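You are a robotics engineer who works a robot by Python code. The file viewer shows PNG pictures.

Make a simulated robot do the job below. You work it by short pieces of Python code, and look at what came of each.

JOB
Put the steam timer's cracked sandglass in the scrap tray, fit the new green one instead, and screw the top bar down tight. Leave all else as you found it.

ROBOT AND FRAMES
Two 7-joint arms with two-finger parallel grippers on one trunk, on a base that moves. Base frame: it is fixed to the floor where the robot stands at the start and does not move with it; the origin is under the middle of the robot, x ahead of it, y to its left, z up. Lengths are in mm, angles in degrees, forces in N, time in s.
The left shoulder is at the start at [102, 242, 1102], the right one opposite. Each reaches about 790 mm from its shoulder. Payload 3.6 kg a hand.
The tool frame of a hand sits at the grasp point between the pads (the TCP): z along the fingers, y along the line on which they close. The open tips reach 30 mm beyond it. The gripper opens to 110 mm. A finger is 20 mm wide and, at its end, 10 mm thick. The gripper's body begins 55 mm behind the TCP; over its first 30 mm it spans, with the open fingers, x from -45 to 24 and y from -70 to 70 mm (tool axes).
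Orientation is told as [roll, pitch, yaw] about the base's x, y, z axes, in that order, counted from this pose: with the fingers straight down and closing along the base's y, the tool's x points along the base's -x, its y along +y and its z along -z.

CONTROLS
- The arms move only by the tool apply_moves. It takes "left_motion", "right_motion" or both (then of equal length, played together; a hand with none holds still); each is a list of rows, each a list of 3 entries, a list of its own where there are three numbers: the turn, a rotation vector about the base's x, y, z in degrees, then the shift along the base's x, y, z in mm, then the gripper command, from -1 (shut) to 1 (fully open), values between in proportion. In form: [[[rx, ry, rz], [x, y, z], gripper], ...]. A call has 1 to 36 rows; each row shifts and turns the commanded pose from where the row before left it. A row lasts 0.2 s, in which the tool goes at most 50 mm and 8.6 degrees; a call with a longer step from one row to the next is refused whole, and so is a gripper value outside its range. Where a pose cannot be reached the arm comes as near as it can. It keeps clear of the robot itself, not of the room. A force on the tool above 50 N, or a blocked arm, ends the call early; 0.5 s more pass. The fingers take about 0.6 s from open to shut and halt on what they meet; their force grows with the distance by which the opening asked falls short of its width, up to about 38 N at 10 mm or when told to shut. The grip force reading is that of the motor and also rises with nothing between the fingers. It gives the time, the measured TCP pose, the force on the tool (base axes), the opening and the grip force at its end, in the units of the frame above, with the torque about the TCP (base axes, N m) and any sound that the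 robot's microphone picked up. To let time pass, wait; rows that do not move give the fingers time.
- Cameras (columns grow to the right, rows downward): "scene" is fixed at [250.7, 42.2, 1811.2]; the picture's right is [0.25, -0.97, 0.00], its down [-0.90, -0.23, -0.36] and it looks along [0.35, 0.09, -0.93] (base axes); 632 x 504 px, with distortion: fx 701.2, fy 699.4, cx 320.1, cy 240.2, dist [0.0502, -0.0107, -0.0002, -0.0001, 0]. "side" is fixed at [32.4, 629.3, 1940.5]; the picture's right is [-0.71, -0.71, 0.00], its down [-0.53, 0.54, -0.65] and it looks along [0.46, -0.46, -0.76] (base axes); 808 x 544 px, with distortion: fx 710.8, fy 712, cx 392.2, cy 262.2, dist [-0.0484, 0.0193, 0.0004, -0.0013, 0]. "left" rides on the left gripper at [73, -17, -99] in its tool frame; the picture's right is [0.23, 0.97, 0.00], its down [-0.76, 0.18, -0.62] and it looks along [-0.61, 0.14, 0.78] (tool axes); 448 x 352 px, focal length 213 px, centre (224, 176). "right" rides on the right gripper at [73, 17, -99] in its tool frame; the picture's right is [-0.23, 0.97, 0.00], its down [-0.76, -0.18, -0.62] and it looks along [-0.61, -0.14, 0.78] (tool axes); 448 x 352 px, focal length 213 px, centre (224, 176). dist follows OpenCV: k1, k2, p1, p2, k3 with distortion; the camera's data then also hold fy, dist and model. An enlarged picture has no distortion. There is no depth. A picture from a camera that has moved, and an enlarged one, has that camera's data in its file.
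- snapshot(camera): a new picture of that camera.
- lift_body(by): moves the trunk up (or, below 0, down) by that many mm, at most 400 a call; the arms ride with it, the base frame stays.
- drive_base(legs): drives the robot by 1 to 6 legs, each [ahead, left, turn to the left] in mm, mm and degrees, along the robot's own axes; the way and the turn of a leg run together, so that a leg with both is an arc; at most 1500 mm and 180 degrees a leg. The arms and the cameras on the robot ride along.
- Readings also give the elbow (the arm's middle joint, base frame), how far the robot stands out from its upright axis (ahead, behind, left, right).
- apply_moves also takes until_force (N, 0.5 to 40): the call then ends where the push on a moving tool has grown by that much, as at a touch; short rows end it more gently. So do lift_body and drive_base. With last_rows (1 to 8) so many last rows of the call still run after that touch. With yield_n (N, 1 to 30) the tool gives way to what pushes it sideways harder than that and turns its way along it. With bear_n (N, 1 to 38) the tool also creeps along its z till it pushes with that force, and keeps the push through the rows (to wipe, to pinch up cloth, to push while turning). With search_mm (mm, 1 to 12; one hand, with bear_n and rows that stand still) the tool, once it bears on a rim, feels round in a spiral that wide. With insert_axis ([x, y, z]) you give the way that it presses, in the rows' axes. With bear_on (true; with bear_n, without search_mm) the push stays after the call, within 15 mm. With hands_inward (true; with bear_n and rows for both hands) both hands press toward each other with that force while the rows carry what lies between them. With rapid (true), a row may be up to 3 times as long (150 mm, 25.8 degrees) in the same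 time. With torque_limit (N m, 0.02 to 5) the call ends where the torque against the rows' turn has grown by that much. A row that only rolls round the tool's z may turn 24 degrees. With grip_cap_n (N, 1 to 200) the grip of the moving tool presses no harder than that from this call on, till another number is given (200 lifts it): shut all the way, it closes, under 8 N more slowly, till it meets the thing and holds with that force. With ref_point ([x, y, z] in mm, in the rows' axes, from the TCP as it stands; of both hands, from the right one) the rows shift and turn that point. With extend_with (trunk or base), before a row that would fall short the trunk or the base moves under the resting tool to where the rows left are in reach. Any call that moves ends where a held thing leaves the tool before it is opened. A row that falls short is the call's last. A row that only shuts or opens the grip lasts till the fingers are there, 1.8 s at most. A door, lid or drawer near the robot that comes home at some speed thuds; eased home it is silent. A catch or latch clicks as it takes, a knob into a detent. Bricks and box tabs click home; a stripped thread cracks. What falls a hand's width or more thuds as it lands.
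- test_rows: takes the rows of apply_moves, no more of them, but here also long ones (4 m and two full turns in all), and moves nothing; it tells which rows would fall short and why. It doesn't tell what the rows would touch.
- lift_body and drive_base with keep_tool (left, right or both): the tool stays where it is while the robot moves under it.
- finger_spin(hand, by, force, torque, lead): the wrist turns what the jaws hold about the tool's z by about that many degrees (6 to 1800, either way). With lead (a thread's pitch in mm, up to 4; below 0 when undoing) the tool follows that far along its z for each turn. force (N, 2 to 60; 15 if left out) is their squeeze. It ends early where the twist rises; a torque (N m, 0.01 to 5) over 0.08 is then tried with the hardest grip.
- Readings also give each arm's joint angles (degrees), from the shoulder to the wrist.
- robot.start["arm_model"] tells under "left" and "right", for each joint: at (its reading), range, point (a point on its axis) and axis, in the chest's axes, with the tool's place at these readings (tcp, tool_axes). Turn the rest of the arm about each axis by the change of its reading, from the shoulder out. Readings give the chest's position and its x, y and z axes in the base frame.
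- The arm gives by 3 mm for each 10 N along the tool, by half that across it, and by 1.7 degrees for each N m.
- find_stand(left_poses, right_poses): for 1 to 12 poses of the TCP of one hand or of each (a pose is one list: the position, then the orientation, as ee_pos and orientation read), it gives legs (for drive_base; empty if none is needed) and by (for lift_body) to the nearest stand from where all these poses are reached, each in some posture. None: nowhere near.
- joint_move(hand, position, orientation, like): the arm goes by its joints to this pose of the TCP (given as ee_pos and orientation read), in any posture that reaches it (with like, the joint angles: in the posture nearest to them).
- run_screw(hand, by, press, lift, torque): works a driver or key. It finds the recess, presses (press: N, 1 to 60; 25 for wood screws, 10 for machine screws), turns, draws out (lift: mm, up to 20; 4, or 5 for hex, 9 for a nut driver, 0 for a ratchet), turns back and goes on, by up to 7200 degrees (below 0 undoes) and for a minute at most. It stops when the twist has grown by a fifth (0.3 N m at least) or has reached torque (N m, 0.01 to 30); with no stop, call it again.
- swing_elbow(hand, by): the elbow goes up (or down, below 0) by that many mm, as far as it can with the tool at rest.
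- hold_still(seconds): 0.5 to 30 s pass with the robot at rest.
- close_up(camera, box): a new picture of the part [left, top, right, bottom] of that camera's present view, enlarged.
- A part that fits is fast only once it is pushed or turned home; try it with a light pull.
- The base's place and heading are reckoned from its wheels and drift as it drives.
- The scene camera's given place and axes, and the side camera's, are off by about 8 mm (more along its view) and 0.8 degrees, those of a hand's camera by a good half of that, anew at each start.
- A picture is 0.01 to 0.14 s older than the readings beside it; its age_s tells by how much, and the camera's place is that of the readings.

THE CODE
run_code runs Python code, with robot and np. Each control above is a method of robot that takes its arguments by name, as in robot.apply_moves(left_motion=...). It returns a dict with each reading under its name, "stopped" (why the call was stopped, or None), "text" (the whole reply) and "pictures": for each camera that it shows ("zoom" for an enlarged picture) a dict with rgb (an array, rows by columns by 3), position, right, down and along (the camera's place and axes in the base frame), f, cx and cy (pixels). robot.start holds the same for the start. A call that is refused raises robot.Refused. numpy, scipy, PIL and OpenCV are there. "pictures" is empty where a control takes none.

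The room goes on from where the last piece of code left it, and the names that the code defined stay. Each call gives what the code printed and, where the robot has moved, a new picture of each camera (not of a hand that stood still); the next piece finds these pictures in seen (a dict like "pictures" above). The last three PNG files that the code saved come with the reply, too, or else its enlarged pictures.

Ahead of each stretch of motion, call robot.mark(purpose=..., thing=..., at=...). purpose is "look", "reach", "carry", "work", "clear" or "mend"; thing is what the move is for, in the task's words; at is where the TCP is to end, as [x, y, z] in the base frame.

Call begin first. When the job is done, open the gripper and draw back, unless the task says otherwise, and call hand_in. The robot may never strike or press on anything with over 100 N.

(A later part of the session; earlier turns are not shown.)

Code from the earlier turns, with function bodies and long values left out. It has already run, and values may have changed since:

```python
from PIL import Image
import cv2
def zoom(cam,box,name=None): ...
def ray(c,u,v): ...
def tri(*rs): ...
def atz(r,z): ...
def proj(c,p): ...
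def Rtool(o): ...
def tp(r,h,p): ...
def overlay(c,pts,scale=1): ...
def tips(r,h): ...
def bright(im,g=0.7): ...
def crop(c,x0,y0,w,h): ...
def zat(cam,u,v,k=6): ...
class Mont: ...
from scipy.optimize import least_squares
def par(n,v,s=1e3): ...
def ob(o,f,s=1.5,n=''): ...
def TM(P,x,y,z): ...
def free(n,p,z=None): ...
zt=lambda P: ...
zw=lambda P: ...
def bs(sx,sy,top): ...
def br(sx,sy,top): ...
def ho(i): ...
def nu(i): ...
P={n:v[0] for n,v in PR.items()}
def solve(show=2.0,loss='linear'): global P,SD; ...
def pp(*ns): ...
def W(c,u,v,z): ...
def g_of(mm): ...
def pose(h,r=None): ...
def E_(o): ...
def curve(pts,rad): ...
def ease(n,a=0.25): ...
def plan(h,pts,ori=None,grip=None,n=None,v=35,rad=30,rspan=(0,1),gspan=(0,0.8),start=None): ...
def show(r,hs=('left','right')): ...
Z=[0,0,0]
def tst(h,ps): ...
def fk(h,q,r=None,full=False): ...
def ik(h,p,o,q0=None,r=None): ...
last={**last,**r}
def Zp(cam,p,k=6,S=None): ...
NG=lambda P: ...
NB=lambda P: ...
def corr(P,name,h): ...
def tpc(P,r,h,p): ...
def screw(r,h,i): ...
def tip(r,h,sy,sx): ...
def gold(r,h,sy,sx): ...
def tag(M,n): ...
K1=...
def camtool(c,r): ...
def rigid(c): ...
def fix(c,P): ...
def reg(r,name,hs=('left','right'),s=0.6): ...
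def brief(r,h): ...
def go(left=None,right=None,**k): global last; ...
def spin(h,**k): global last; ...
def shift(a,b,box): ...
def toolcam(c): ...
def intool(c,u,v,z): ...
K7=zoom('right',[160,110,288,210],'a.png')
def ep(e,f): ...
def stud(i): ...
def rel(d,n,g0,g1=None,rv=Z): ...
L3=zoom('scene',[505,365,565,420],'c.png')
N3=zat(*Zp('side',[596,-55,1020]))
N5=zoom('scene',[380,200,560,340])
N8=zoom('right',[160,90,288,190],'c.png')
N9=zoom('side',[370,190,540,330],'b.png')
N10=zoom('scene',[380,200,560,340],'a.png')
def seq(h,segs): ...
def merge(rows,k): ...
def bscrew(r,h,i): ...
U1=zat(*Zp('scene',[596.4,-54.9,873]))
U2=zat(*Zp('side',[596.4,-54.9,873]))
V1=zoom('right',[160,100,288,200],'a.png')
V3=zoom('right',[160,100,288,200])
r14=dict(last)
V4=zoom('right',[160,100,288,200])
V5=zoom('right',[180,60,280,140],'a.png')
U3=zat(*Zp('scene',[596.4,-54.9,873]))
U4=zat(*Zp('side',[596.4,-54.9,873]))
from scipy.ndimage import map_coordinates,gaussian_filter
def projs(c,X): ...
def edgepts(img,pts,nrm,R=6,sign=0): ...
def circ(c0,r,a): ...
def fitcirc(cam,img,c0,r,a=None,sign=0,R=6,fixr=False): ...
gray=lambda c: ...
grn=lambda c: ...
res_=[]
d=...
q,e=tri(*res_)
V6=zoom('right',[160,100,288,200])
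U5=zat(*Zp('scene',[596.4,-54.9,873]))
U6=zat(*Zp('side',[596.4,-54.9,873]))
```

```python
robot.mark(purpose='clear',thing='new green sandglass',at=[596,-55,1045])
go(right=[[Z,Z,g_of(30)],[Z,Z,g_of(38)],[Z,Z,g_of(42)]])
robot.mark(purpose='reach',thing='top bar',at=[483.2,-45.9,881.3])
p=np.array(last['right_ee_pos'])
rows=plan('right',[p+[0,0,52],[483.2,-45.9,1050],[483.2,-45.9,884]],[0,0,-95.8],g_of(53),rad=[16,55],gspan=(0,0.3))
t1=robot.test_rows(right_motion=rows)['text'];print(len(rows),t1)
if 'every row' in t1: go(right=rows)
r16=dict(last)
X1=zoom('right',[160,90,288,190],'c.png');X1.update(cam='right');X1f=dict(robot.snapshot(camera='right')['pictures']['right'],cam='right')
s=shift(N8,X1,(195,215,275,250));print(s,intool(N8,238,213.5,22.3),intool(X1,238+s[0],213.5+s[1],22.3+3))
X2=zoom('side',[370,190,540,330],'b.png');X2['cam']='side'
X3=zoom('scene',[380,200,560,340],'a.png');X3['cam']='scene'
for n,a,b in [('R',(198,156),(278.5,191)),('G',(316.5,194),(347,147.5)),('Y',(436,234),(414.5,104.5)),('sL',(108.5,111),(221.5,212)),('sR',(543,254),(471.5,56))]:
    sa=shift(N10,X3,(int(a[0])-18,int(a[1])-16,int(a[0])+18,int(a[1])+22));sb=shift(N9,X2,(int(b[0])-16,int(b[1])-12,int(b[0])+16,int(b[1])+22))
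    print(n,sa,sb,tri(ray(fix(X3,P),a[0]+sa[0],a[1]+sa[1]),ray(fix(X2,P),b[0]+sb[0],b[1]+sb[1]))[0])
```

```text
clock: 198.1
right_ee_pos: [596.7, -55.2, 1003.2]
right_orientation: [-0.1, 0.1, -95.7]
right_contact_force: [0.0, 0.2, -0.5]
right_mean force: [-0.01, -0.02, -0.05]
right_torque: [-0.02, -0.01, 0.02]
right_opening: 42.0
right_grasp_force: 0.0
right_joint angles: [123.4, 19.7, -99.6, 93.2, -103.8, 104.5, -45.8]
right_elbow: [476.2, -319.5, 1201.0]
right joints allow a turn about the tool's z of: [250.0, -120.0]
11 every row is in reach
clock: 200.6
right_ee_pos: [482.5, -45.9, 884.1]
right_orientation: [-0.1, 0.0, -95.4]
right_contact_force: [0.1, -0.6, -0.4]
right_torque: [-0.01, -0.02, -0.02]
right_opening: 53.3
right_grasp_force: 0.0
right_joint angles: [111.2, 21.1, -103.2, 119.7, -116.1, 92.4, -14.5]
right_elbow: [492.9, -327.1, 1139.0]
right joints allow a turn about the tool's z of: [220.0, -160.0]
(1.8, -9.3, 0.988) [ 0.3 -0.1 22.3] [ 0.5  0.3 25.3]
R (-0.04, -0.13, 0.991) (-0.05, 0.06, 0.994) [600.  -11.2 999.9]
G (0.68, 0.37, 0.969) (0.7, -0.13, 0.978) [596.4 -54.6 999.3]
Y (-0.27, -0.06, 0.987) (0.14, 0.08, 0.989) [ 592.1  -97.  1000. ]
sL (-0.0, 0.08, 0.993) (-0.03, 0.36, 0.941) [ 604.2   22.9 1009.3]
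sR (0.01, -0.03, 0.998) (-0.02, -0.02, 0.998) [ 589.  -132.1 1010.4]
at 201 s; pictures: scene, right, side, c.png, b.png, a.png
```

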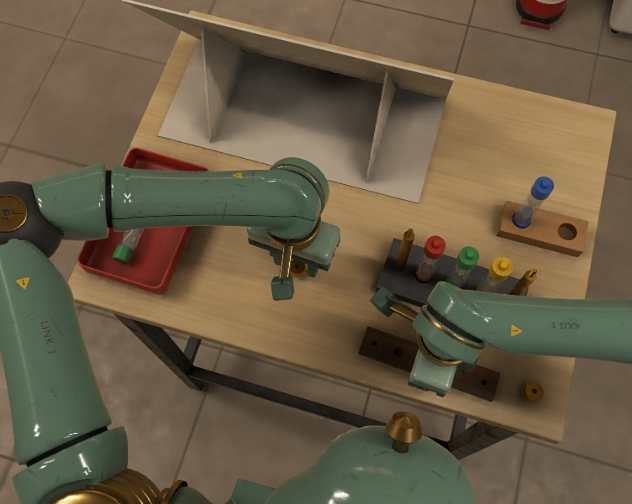

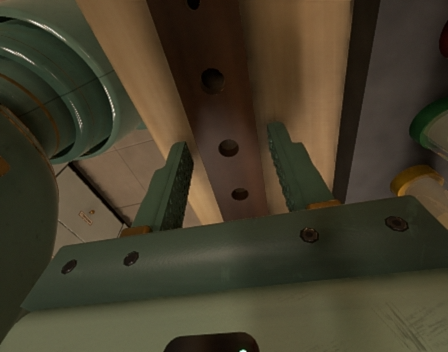

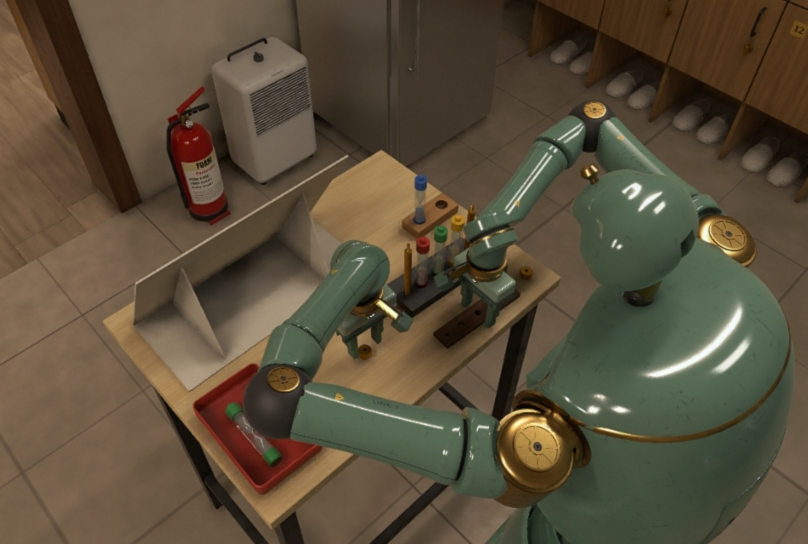

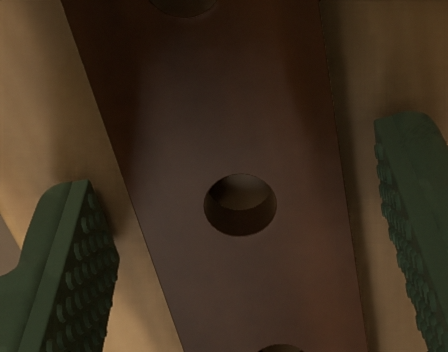

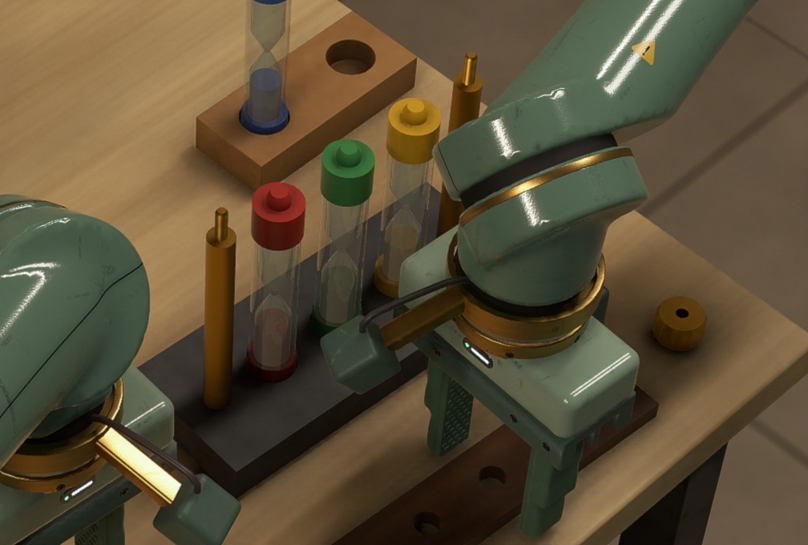

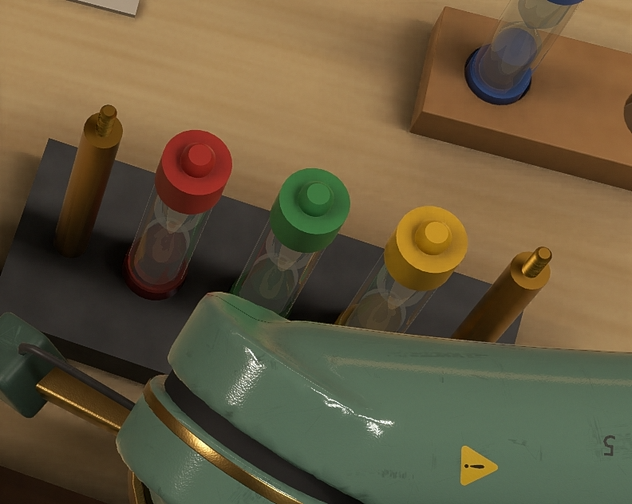

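```python
go(right=[[[0,0,-0.15],[0.4,0.15,-2.6],g_of(47)],[Z,Z,-1],[Z,Z,-1],[Z,Z,-1]],grip_cap_n=18)
X4=zoom('right',[160,90,288,190]);X4.update(cam='right');print(shift(N8,X4,(195,215,275,250)))
if 37<last['right_opening']<42:
    robot.mark(purpose='carry',thing='top bar, back onto the posts',at=[596.4,-55.1,1024.8])
    p=np.array(last['right_ee_pos'])
    rows=plan('right',[[p[0],p[1],1062],[596.3,-55.1,1062],[596.3,-55.1,1046.5]],None,rad=[60,14],v=32)
    t1=robot.test_rows(right_motion=rows)['text'];print(len(rows),t1)
    if 'every row' in t1: go(right=rows)
r17=dict(last)
X5=zat(*Zp('side',[596,-55,1020]));Image.fromarray(np.vstack([bright(X5['rgb']),bright(N3['rgb'])])).save('b.png')
X6=zoom('scene',[380,200,560,340]);X6['cam']='scene';Image.fromarray(np.hstack([bright(X6['rgb']),bright(N5['rgb'])])).save('a.png')
X7=zoom('right',[150,0,250,80],'c.png');X7.update(cam='right')
print(X5['cx'],X5['cy'],N3['cx'],N3['cy'])
```

```text
clock: 202.7
right_ee_pos: [483.9, -45.8, 880.9]
right_orientation: [-0.4, 0.0, -95.6]
right_contact_force: [0.0, -0.1, -0.3]
right_mean force: [-0.16, 0.0, -0.09]
right_torque: [0.0, -0.02, 0.04]
right_opening: 39.4
right_grasp_force: 15.5
right_joint angles: [110.9, 21.2, -103.4, 119.5, -116.2, 92.2, -14.6]
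right_elbow: [492.9, -326.6, 1136.4]
right joints allow a turn about the tool's z of: [220.0, -160.0]
(-0.16, -0.95, 0.994)
11 every row is in reach
clock: 205.3
right_ee_pos: [595.4, -54.9, 1048.1]
right_orientation: [-0.3, 0.0, -95.6]
right_contact_force: [0.4, -0.5, -0.1]
right_torque: [-0.01, 0.03, -0.01]
right_opening: 39.4
right_grasp_force: 15.6
right_joint angles: [128.6, 18.7, -99.1, 90.0, -100.9, 109.0, -50.2]
right_elbow: [466.3, -313.2, 1227.5]
right joints allow a turn about the tool's z of: [250.0, -120.0]
103.4 526.3 108.8 524.4
at 205 s; pictures: scene, right, side, b.png, a.png, c.png
```

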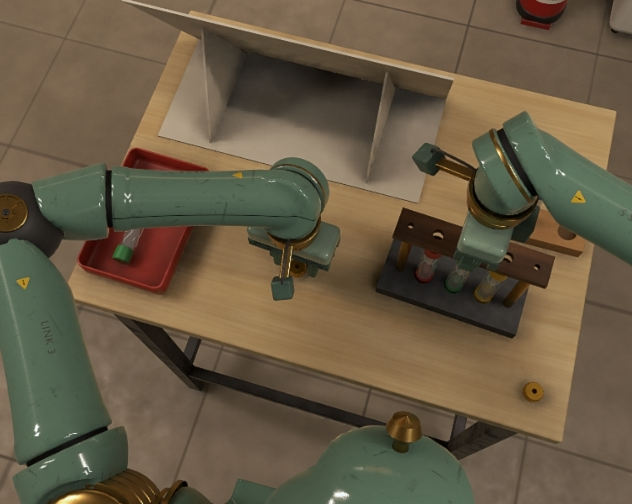

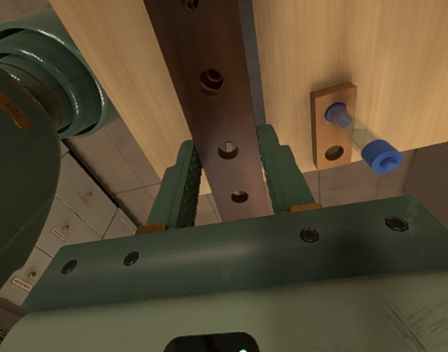

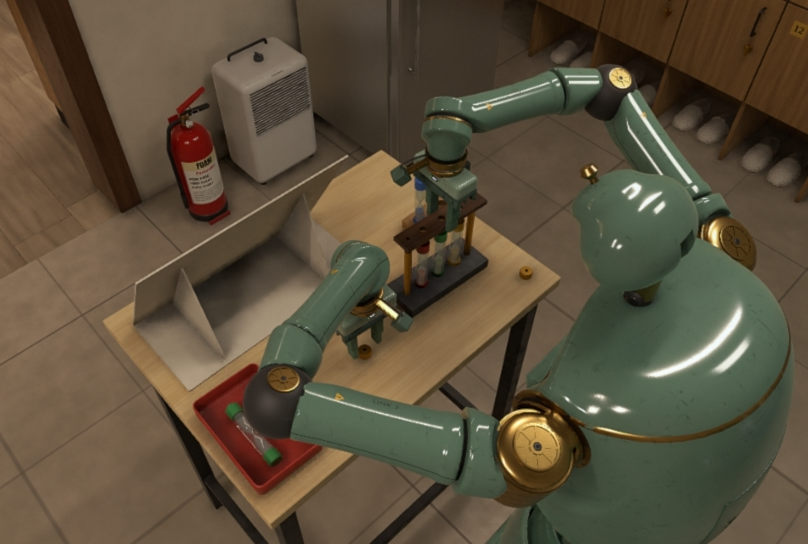

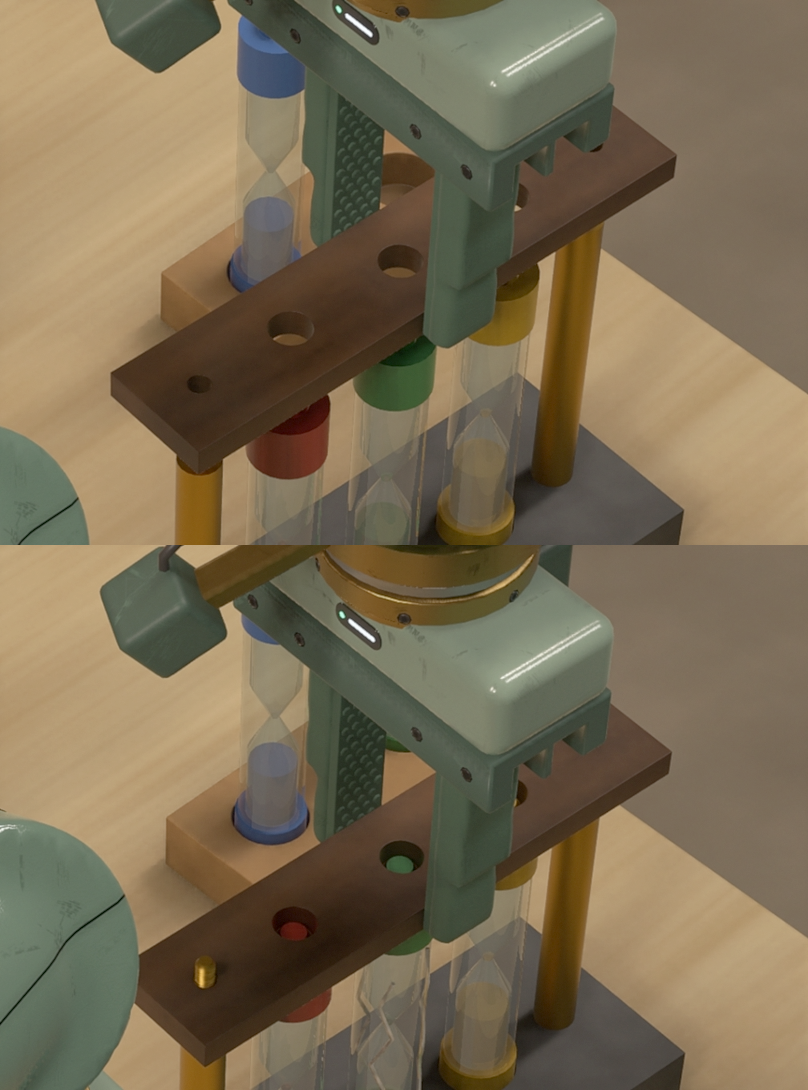

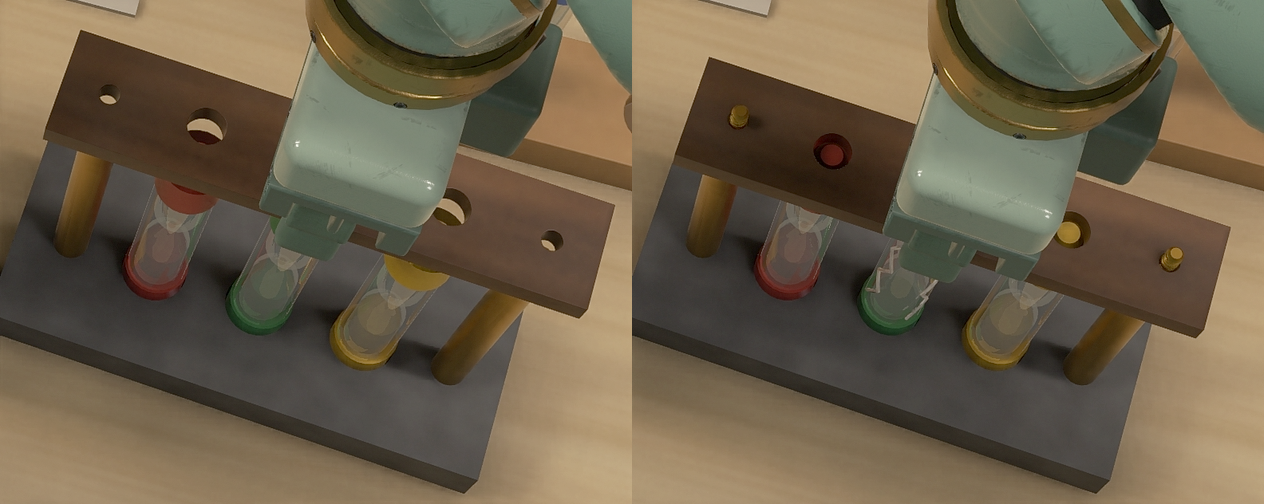

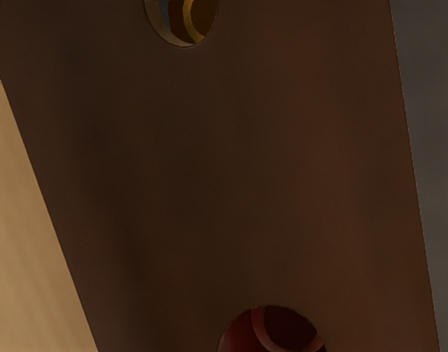

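```python
def T2_(ca,a,cb,b): return tri(ray(fix(ca,P),*a),ray(fix(cb,P),*b))
def tr_(c0,c1,p,guess,r=14):
    x0,y0=int(p[0])-r,int(p[1])-r
    ga=gray(c0).astype(np.float32);gb=gray(c1).astype(np.float32)
    w=np.array([[1,0,x0+guess[0]-p[0]],[0,1,y0+guess[1]-p[1]]],np.float32)
    sc,w=cv2.findTransformECC(ga[y0:y0+2*r,x0:x0+2*r],gb,w,cv2.MOTION_TRANSLATION,(3,100,1e-6),None,3)
    return (p[0]+w[0,2]-x0,p[1]+w[1,2]-y0)
for n,a0,a1,b0,b1 in [('FRb',(568,337),(583,317),(668,227),(673,177)),('FLb',(42,163),(44,137),(206,522),(199,476))]:
    a1=tr_(N5,X6,a0,a1);
    b1=tr_(N3,X5,b0,b1) if n=='FRb' else b1
    p0=T2_(N5,a0,N3,b0);p1=T2_(X6,a1,X5,b1);print(n,np.round(p1[0]-p0[0],2).tolist(),p0[1],p1[1],a1,b1)
print('holeL',T2_(X6,(109,94),X5,(199.5,384)),'holeRed',T2_(X6,(207,126),X5,(291.5,328)),T2_(N5,(201,151),N3,(294.5,378)))
print('holeR',W(X6,552,241,1025.6))
```

```text
FRb [-0.65, 1.36, 23.44] [0.06666714159618822, 0.06666714159615576] [0.0005289249495315116, 0.0005289249494343372] (np.float32(583.4724), np.float32(317.2068)) (np.float32(673.0593), np.float32(175.86902))
FLb [3.86, 0.23, 20.38] [0.3007610140196403, 0.30076101401950645] [2.690362771964224, 2.6903627719642684] (np.float32(48.725418), np.float32(124.7128)) (199, 476)
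holeL (array([ 603.1,   24.5, 1026.6]), [0.005507973292065511, 0.005507973292288565]) holeRed (array([ 599.8,  -10.5, 1026.5]), [0.11314234464164945, 0.11314234464160138]) (array([ 600.2,  -11.8, 1003.1]), [0.029113369816434448, 0.029113369816394754])
holeR [ 588.  -131.1 1025.6]
at 205 s; pictures: none, as the robot has not moved
```

```python
go(right=[[Z,[0.55,-0.95,-1.5],-1],[Z,[0.25,-0.4,-2],-1]]+[[Z,[0,0,-2],-1]]*9+[[Z,[0,0,-1.2],-1]]*5,until_force=3.5)
r18=dict(last)
X8=zat(*Zp('side',[596,-55,1020]));Image.fromarray(np.vstack([bright(X8['rgb']),bright(N3['rgb'])])).save('b.png')
X9=zoom('scene',[380,200,560,340]);X9['cam']='scene';Image.fromarray(np.hstack([bright(X9['rgb']),bright(N5['rgb'])])).save('a.png')
print(X8['cx']-N3['cx'],X8['cy']-N3['cy'],shift(N3,X8,(650,190,690,240)),shift(N3,X8,(185,485,225,530)),shift(N5,X9,(575,210,615,250)),shift(N5,X9,(60,45,100,85)))
```

```text
clock: 208.9
right_ee_pos: [595.6, -56.9, 1024.5]
right_orientation: [-0.3, 0.0, -95.6]
right_contact_force: [-0.1, 1.0, -0.8]
right_torque: [0.01, -0.02, -0.01]
right_opening: 39.4
right_grasp_force: 16.2
right_joint angles: [126.1, 19.5, -99.6, 92.0, -102.1, 106.4, -48.0]
right_elbow: [472.8, -315.2, 1213.7]
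right joints allow a turn about the tool's z of: [250.0, -120.0]
stopped in row 16 (right hand): the force on the tool changed by as much as was asked; the commanded pose now lies on the row's line, as far along as the tool got
-5.3999999999999915 1.8999999999999773 (0.75, -0.6, 0.999) (-4.53, 0.19, 0.982) (2.22, 1.5, 0.999) (3.01, 0.25, 1.0)
at 209 s; pictures: scene, right, side, b.png, a.png
```

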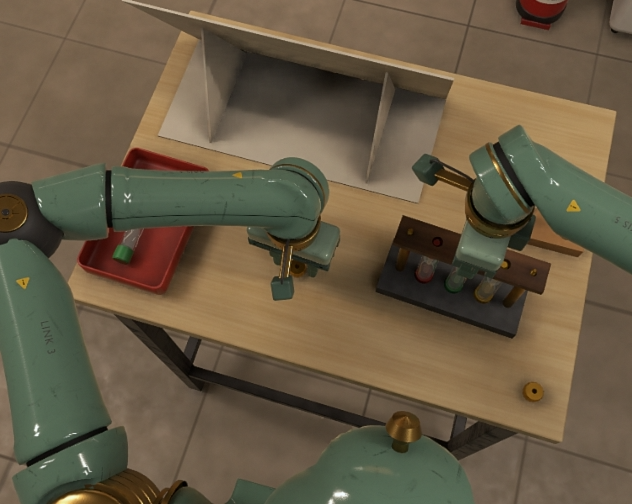

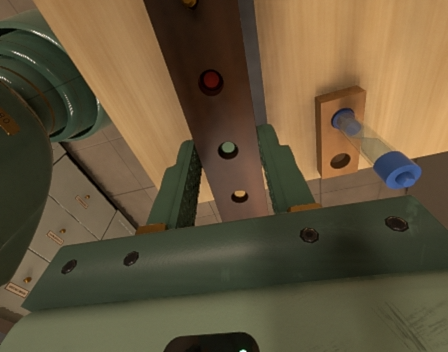

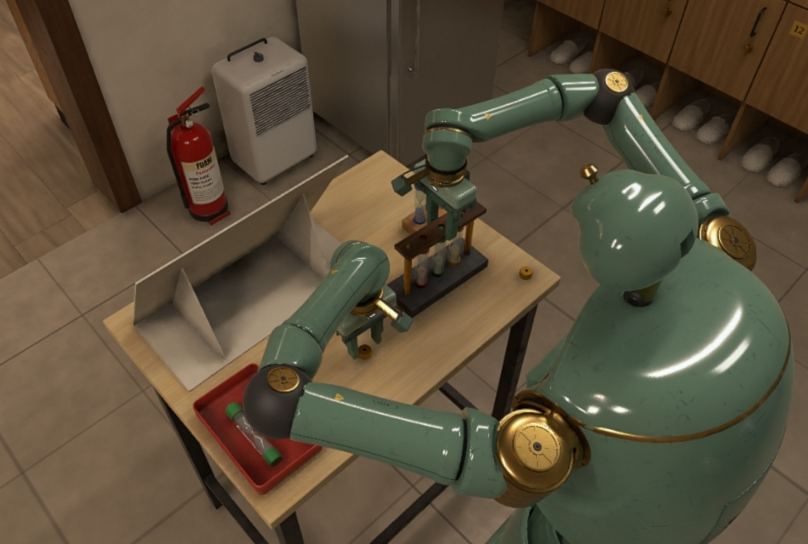

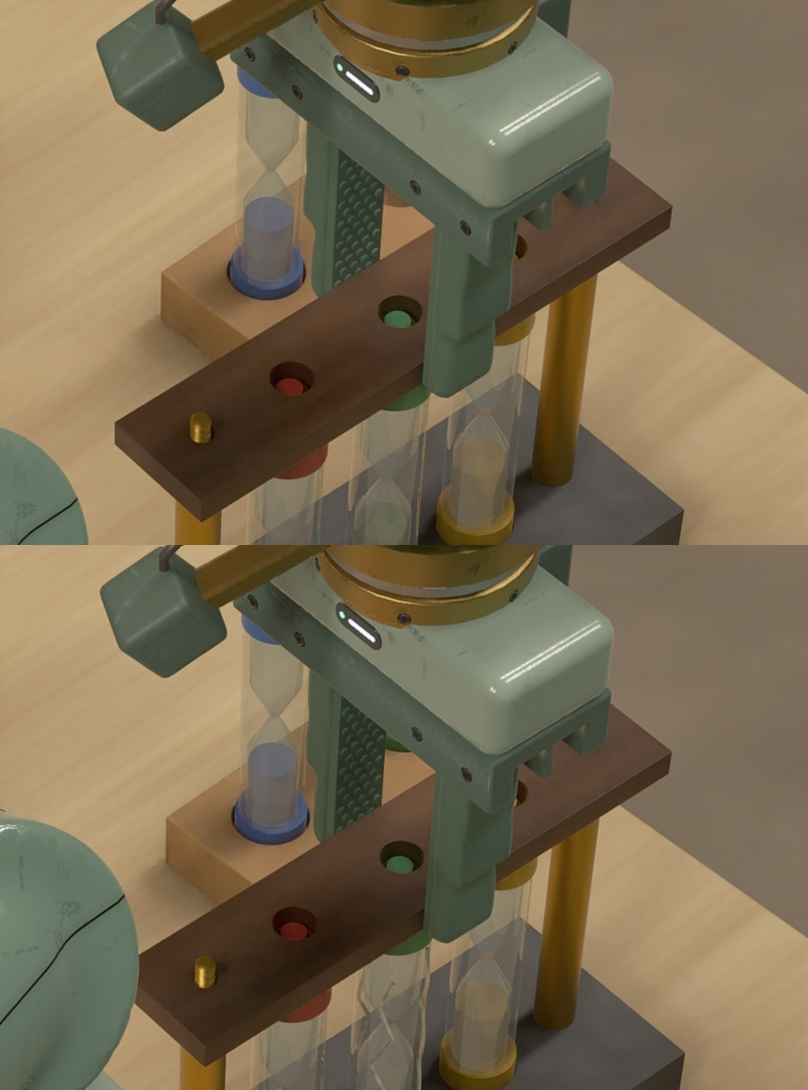

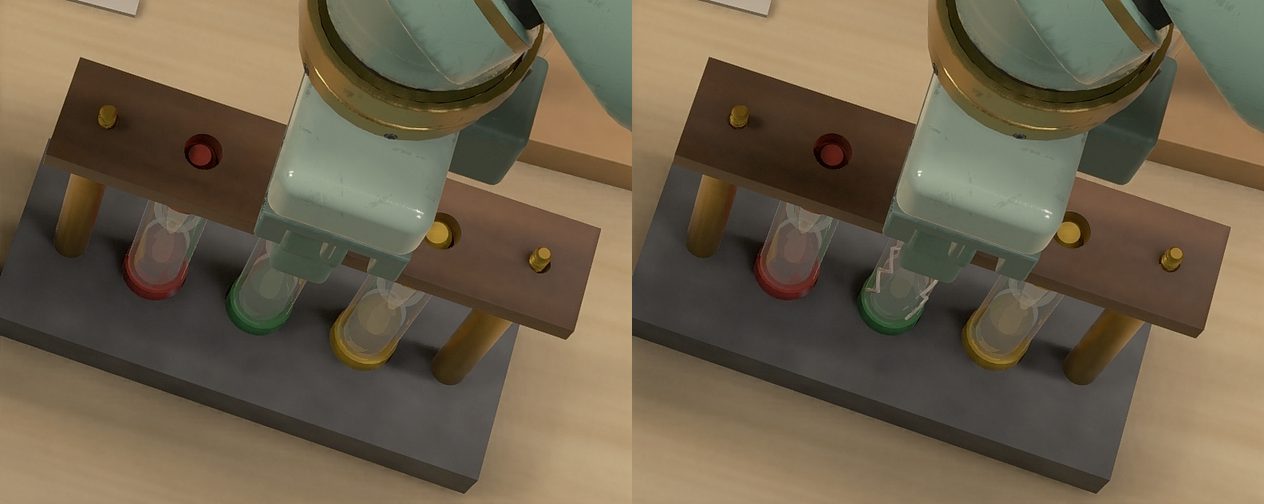

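```python
robot.mark(purpose='clear',thing='top bar',at=[596,-56,1055])
go(right=[[Z,Z,g_of(46)],[Z,Z,g_of(52)]])
robot.mark(purpose='reach',thing='right thumb nut',at=[479.5,-187,882.3])
p=np.array(last['right_ee_pos'])
rows=plan('right',[p+[0,0,36],[500,-165,1055],[479.5,-187,970],[479.5,-187,885]],[0,0,-96.3],g_of(40),rad=[14,45,40],gspan=(0.3,0.8))
t1=robot.test_rows(right_motion=rows)['text'];print(len(rows),t1)
if 'every row' in t1: go(right=rows)
r19=dict(last);reg(r19,'r19',['right'])
Y1=zoom('right',[160,110,288,210],'a.png');Y1.update(cam='right',rd='r19')
s=shift(K7,Y1,(210,135,270,190));print(s,last['right_ee_pos'],intool(K7,240,161.5,15),intool(Y1,240+s[0],161.5+s[1],18))
Y2=zat(*Zp('side',[479.5,-187,905]));Image.fromarray(bright(Y2['rgb'])).save('b.png')
Y3=zoom('scene',[380,200,560,340],'c.png');Y3['cam']='scene'
```

```text
clock: 209.9
right_ee_pos: [595.9, -57.2, 1024.3]
right_orientation: [0.2, 0.3, -95.5]
right_contact_force: [0.5, 0.5, -0.7]
right_mean force: [0.05, 0.14, -0.25]
right_torque: [-0.03, -0.02, -0.01]
right_opening: 51.8
right_grasp_force: 0.1
right_joint angles: [126.1, 19.7, -99.5, 92.3, -102.3, 106.0, -47.6]
right_elbow: [472.6, -319.3, 1214.7]
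right joints allow a turn about the tool's z of: [250.0, -120.0]
13 every row is in reach
clock: 212.9
right_ee_pos: [480.0, -186.5, 884.1]
right_orientation: [-0.2, -0.3, -96.3]
right_contact_force: [0.3, 0.2, -0.3]
right_torque: [0.01, 0.0, -0.02]
right_opening: 39.7
right_grasp_force: 0.1
right_joint angles: [113.9, 49.4, -107.7, 132.6, -119.4, 93.9, -29.6]
right_elbow: [411.1, -463.9, 1133.5]
right joints allow a turn about the tool's z of: [230.0, -150.0]
(-0.34, -3.37, 0.98) [480.0, -186.5, 884.1] [ 1.   0.3 15. ] [-0.2 -0.  18. ]
at 213 s; pictures: scene, right, side, a.png, b.png, c.png
```

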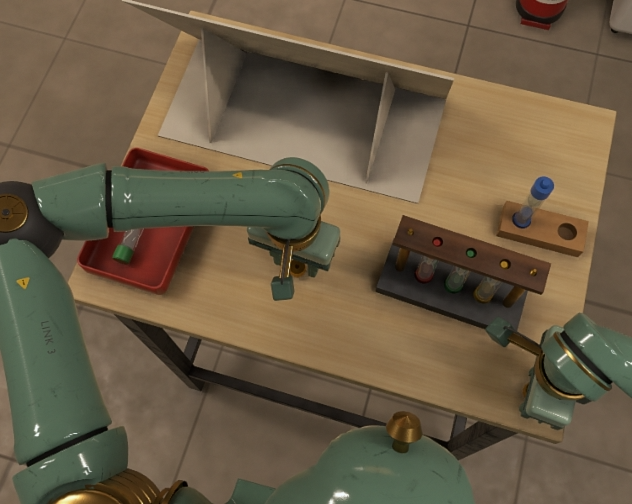

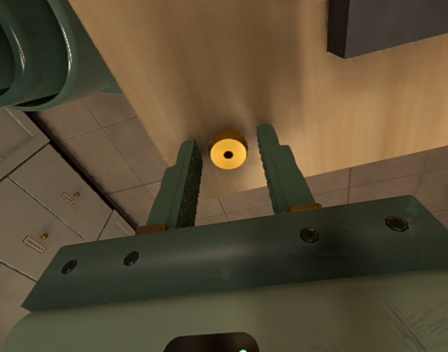

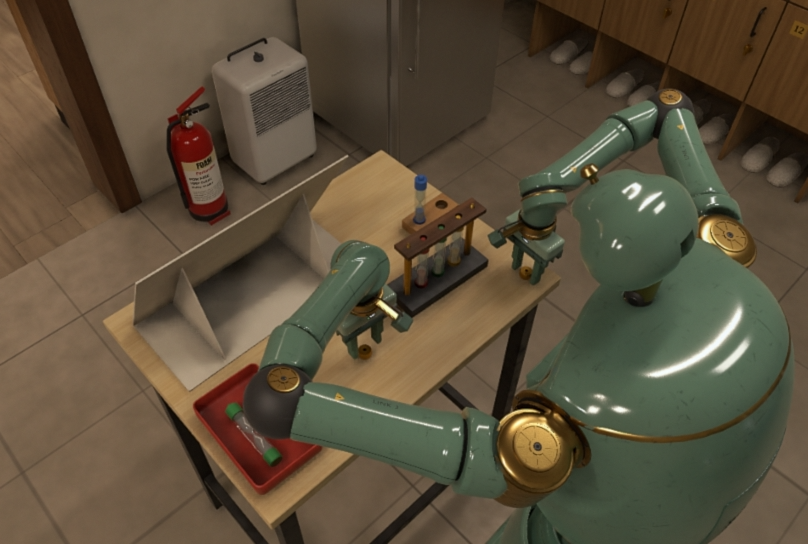

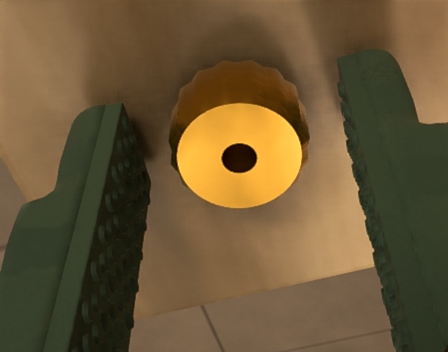

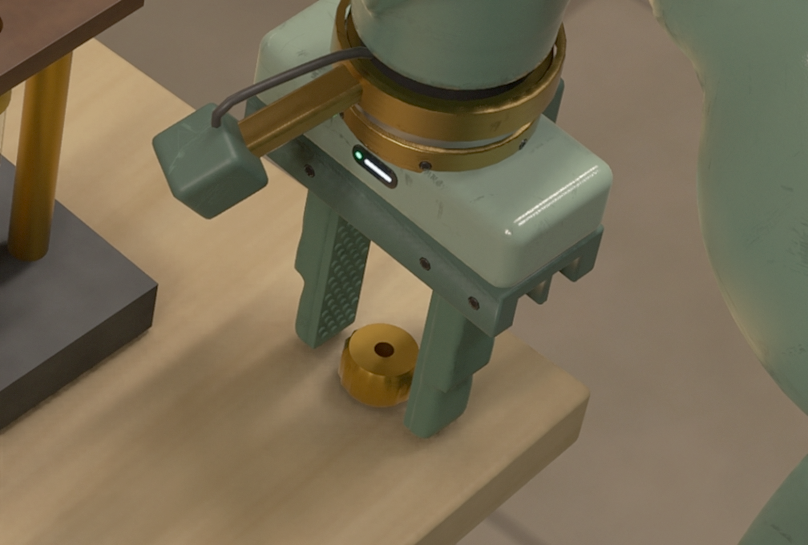

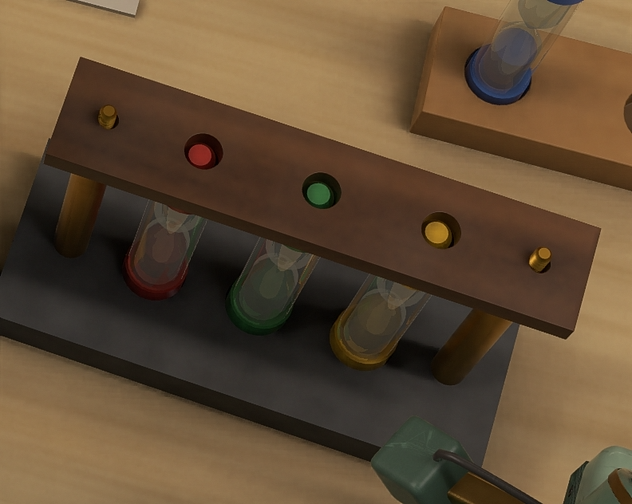

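```python
def local(obs,r,h,p0):
    # obs: (cam,(u,v),f) ; f None = the free point. Solves hand error + point.
    ks=[f"_{r['rd']}{h}{k}{i}" for k in 'tr' for i in range(3)];sg=np.array([.7]*3+[.12]*3)
    def res(x):
        Q=dict(P);Q.update(zip(ks,x[:6]));o=[]
        for c,uv,f in obs: o+=list((proj(fix(c,Q),x[6:] if f is None else f(Q))-uv)/1.0)
        return np.r_[o,x[:6]/sg]
    s=least_squares(res,np.r_[np.zeros(6),p0]);P.update(zip(ks,s.x[:6]))
    o=tpc(P,r,h,Z);Rt=np.array([tpc(P,r,h,e)-o for e in np.eye(3)]).T;q=Rt.T@(s.x[6:]-o)
    print('res',np.round(s.fun,1),'\n hand',np.round(o,2).tolist(),'point',np.round(s.x[6:],2).tolist(),'in tool',np.round(q,2).tolist());return s.x[6:],q,o
pt,q,o=local([(Y1,(239.7,158.1),None),(Y2,(384,349),None),(L3,(311,239.5),None),(Y2,(309,172),screw(r19,'right',1)),(Y2,(425,263),screw(r19,'right',-1)),(Y2,(473,303),screw(r19,'right',-2)),(Y2,(314,349),tip(r19,'right',1,1))],r19,'right',[479.5,-187,867])
def nutdia(c,z,guess):
    t=toolcam(c);d=dict(t);d['cam']='none'
    for i in range(3): P[f'nonet{i}']=0;P[f'noner{i}']=0
    return fitcirc(d,gray(c),[*intool(c,*guess,z)[:2],z],11.3,sign=-1)
print('K1',nutdia(K1,17,(234.5,162.5)),'K7',nutdia(K7,17,(240,161.5)),'Y1',nutdia(Y1,17,(239.7,158.1)))
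```

```text
res [-0.1  0.   0.1  0.2  0.1 -0.2  0.  -1.  -0.3  0.9  0.7  0.2 -0.4 -0.1
 -0.2  0.  -0.  -0.1  0.5  0. ] 
 hand [479.84, -186.47, 884.08] point [479.67, -186.91, 865.83] in tool [-0.35, -0.04, 18.25]
K1 ([-0.29, -1.05, 11.58], 0.01) K7 ([-0.21, -0.1, 11.66], 0.06) Y1 ([0.52, -0.0, 11.36], 0.03)
at 213 s; pictures: none, as the robot has not moved
```

```python
go(right=[[[0.15,0.2,0],[0,-0.35,-1.5],g_of(34)],[Z,Z,-1],[Z,Z,-1],[Z,Z,-1]],grip_cap_n=15)
if 22<last['right_opening']<28:
    robot.mark(purpose='carry',thing='right thumb nut, onto its stud',at=[589,-132.2,1040])
    p=np.array(last['right_ee_pos'])
    rows=plan('right',[[p[0],p[1],965],[505,-175,1060],[589,-132.2,1062],[589,-132.2,1046.5]],None,rad=[45,45,14],v=32)
    t1=robot.test_rows(right_motion=rows)['text'];print(len(rows),t1)
    if 'every row' in t1: go(right=rows)
r20=dict(last);reg(r20,'r20',['right'])
Y4=zoom('right',[160,110,288,210],'a.png');Y4.update(cam='right',rd='r20')
Y5=zoom('side',[430,160,520,230]);Y5['cam']='side';Image.fromarray(bright(Y5['rgb'])).save('b.png')
Y6=zoom('right',[170,40,282,128],'c.png');Y6.update(cam='right',rd='r20')
```

```text
clock: 214.5
right_ee_pos: [478.6, -187.3, 882.6]
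right_orientation: [-0.3, -0.2, -96.3]
right_contact_force: [1.1, 0.9, 1.3]
right_mean force: [0.68, 0.21, 1.16]
right_torque: [0.01, 0.0, -0.01]
right_opening: 24.8
right_grasp_force: 14.8
right_joint angles: [113.7, 49.5, -107.8, 132.6, -119.5, 93.8, -29.7]
right_elbow: [411.1, -463.9, 1133.5]
right joints allow a turn about the tool's z of: [230.0, -150.0]
11 every row is in reach
clock: 217.1
right_ee_pos: [589.5, -131.4, 1048.3]
right_orientation: [-0.3, -0.3, -96.3]
right_contact_force: [-0.9, -0.6, -0.8]
right_torque: [-0.01, 0.02, 0.01]
right_opening: 24.8
right_grasp_force: 15.6
right_joint angles: [130.3, 31.3, -100.9, 98.4, -102.4, 110.5, -54.5]
right_elbow: [443.1, -382.6, 1224.0]
right joints allow a turn about the tool's z of: [250.0, -110.0]
at 217 s; pictures: scene, right, side, a.png, b.png, c.png
```

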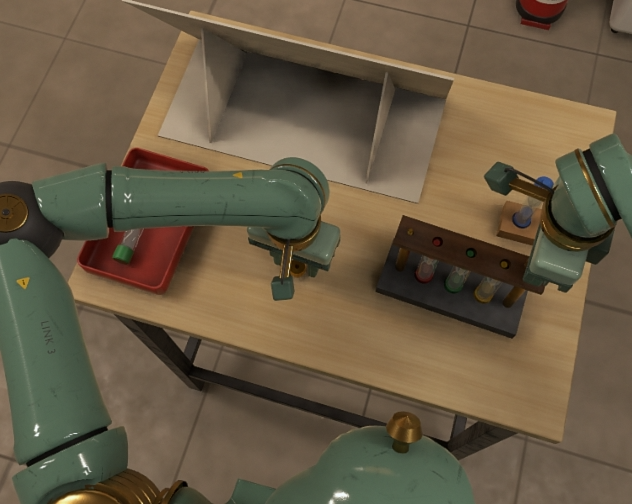

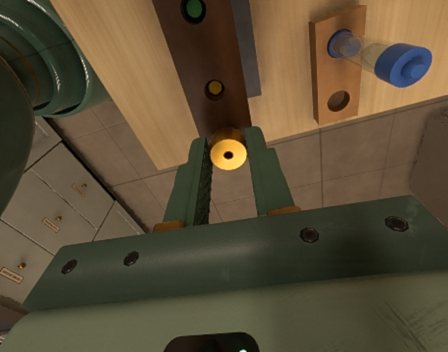

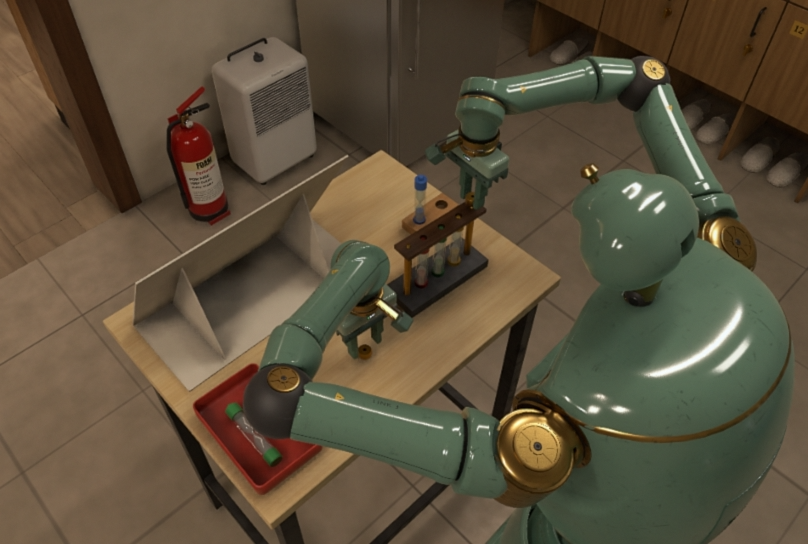

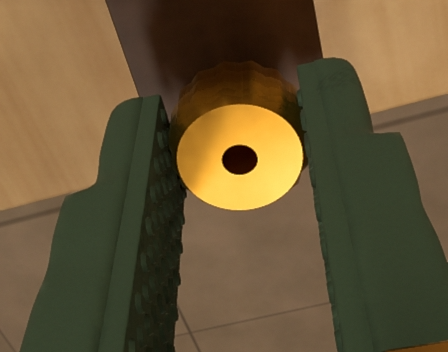

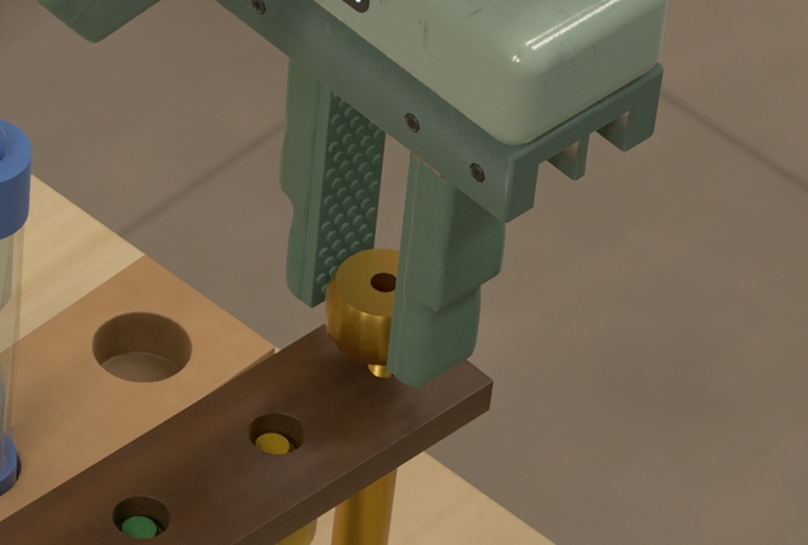

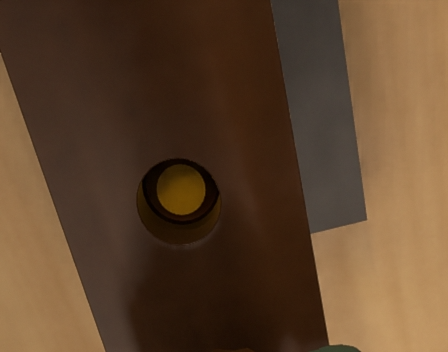

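```python
hY=(W(Y3,441,230,P['rz'])+W(Y5,276.5,434,P['rz']))/2;print(W(Y3,441,230,P['rz']),W(Y5,276.5,434,P['rz']))
pt,q,o=local([(Y4,(240,159.5),None),(Y5,(384,282),None),(Y5,(412,122),screw(r20,'right',-1)),(Y5,(477,172.5),screw(r20,'right',-2)),(Y5,(312,308),tip(r20,'right',1,1)),(Y6,(367,220),ep('C',bs(1,-1,1))),(Y6,(178.5,201.5),lambda Q:hY)],r20,'right',[589,-132,1031])
sR=ep('C',stud(-1))(P);sL=ep('C',stud(1))(P);print(np.round(sR,2).tolist(),np.round(sL,2).tolist(),np.round(pt-sR,2).tolist())
```

```text
[ 592.2  -98.2 1002.7] [ 591.8  -97.8 1002.7]
res [ 0.   0.  -0.   0.   0.1  0.4  0.4 -0.1 -0.3 -0.2 -0.3 -0.3  0.2 -0.
  1.1  0.7 -0.1  0.3  0.6 -0.3] 
 hand [590.25, -130.91, 1048.26] point [590.17, -131.15, 1030.81] in tool [-0.16, 0.06, 17.46]
[589.02, -132.34, 1010.52] [603.7, 22.85, 1010.52] [1.15, 1.19, 20.28]
at 217 s; pictures: none, as the robot has not moved
```

```python
go(right=[[[0.25,0.22,0],[-0.8,-0.85,-1.0],-1],[Z,[-0.3,-0.35,-1.5],-1]]+[[Z,[0,0,-1.2],-1]]*8,until_force=3)
r21=dict(last);reg(r21,'r21',['right'])
Y7=zoom('right',[160,110,288,210],'a.png');Y7.update(cam='right',rd='r21')
Y8=zoom('side',[430,160,520,230]);Y8['cam']='side';Image.fromarray(bright(Y8['rgb'])).save('b.png')
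Y9=zoom('right',[170,40,282,128],'c.png');Y9.update(cam='right',rd='r21')
print(shift(Y4,Y7,(210,135,270,190)),shift(Y5,Y8,(360,265,396,300)))
```

```text
clock: 219.1
right_ee_pos: [589.3, -133.5, 1041.0]
right_orientation: [-0.3, -0.2, -96.3]
right_contact_force: [-0.1, -0.2, -1.5]
right_torque: [0.04, -0.04, -0.01]
right_opening: 24.8
right_grasp_force: 15.4
right_joint angles: [129.5, 31.9, -100.9, 99.4, -102.8, 109.6, -53.6]
right_elbow: [443.2, -381.0, 1221.6]
right joints allow a turn about the tool's z of: [250.0, -120.0]
stopped in row 7 (right hand): the force on the tool changed by as much as was asked; the commanded pose now lies on the row's line, as far along as the tool got
(-0.06, -0.5, 0.999) (3.51, 23.86, 0.998)
at 219 s; pictures: scene, right, side, a.png, b.png, c.png
```

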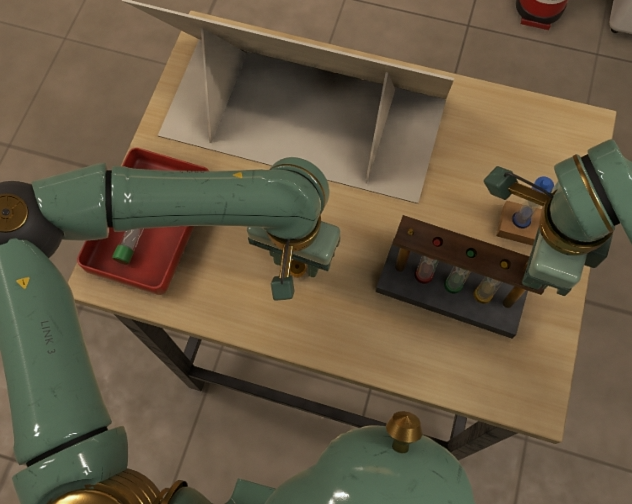

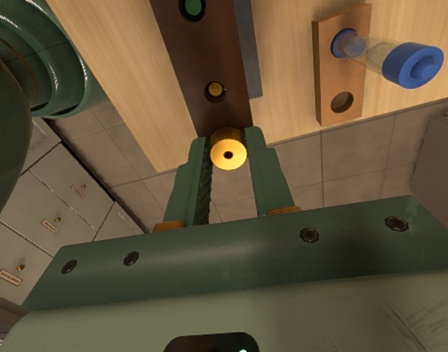

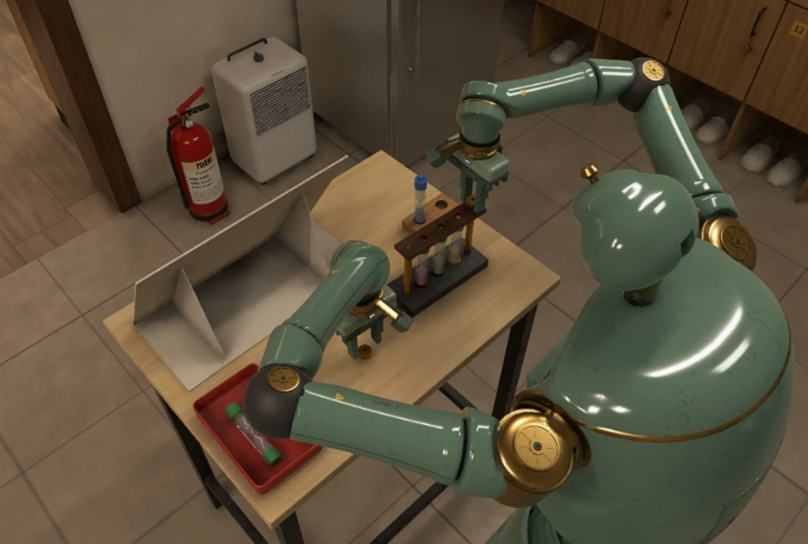

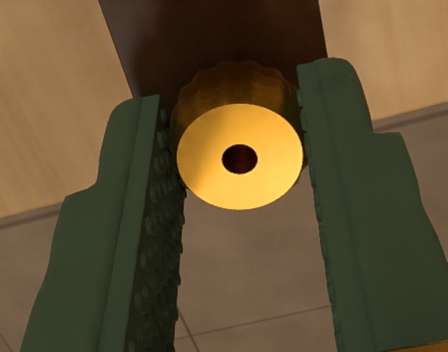

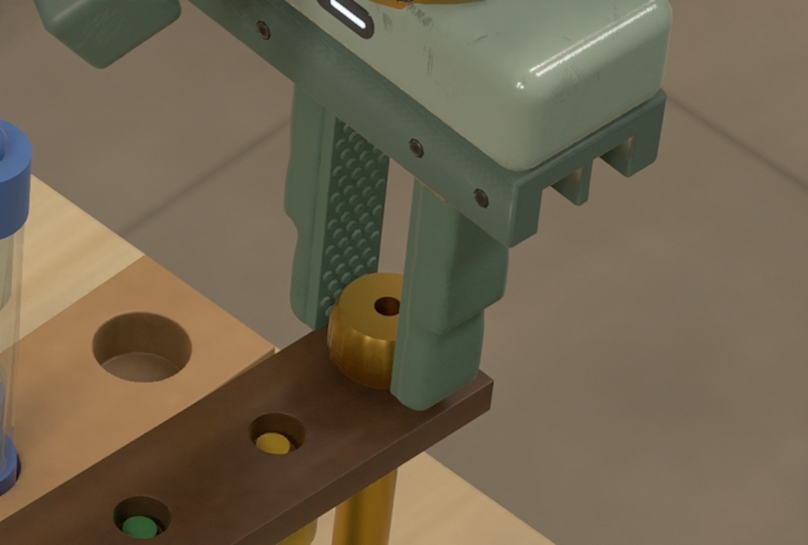

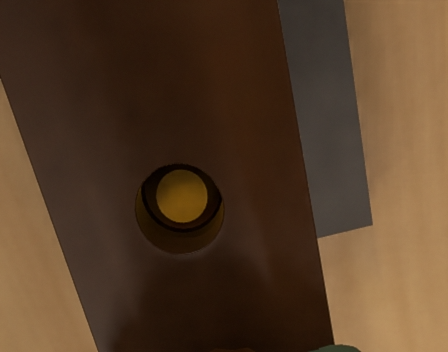

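```python
robot.mark(purpose='work',thing='right thumb nut, screw down tight',at=[589,-132.3,1036])
go(right=[[Z,[0,0,-0.6],-1]],grip_cap_n=200)
r=spin('right',by=1800,force=15,torque=0.4,lead=1.0)
Y10=zoom('right',[160,110,288,210],'a.png');Y10.update(cam='right')
Y11=zoom('side',[430,160,520,230]);Y11['cam']='side';Image.fromarray(bright(Y11['rgb'])).save('b.png')
Y12=zoom('scene',[380,200,560,340],'c.png');Y12['cam']='scene'
print('timer left end',shift(Y3,Y12,(60,45,130,135)))
```

```text
clock: 219.6
right_ee_pos: [589.3, -133.5, 1041.0]
right_orientation: [-0.3, -0.2, -96.3]
right_contact_force: [-1.2, -0.1, 0.5]
right_torque: [-0.01, 0.03, 0.03]
right_opening: 24.6
right_grasp_force: 36.5
right_joint angles: [129.4, 31.8, -101.0, 99.3, -102.8, 109.5, -53.7]
right_elbow: [443.2, -381.0, 1221.6]
right joints allow a turn about the tool's z of: [250.0, -120.0]
clock: 281.0
right_ee_pos: [588.4, -133.6, 1039.3]
right_orientation: [0.1, -0.7, 32.9]
right_contact_force: [0.0, 0.5, 0.9]
right_mean force: [0.25, -0.19, -0.4]
right_torque: [0.0, -0.05, 0.02]
right_opening: 39.0
right_grasp_force: 0.1
right_joint angles: [114.9, 32.9, -81.7, 100.4, -123.1, 127.4, 171.2]
right_elbow: [462.3, -386.6, 1162.2]
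fingers rolled: 1670.0
strokes: 10
timer left end (1.21, 1.84, 0.997)
at 281 s; pictures: scene, right, side, a.png, b.png, c.png
```

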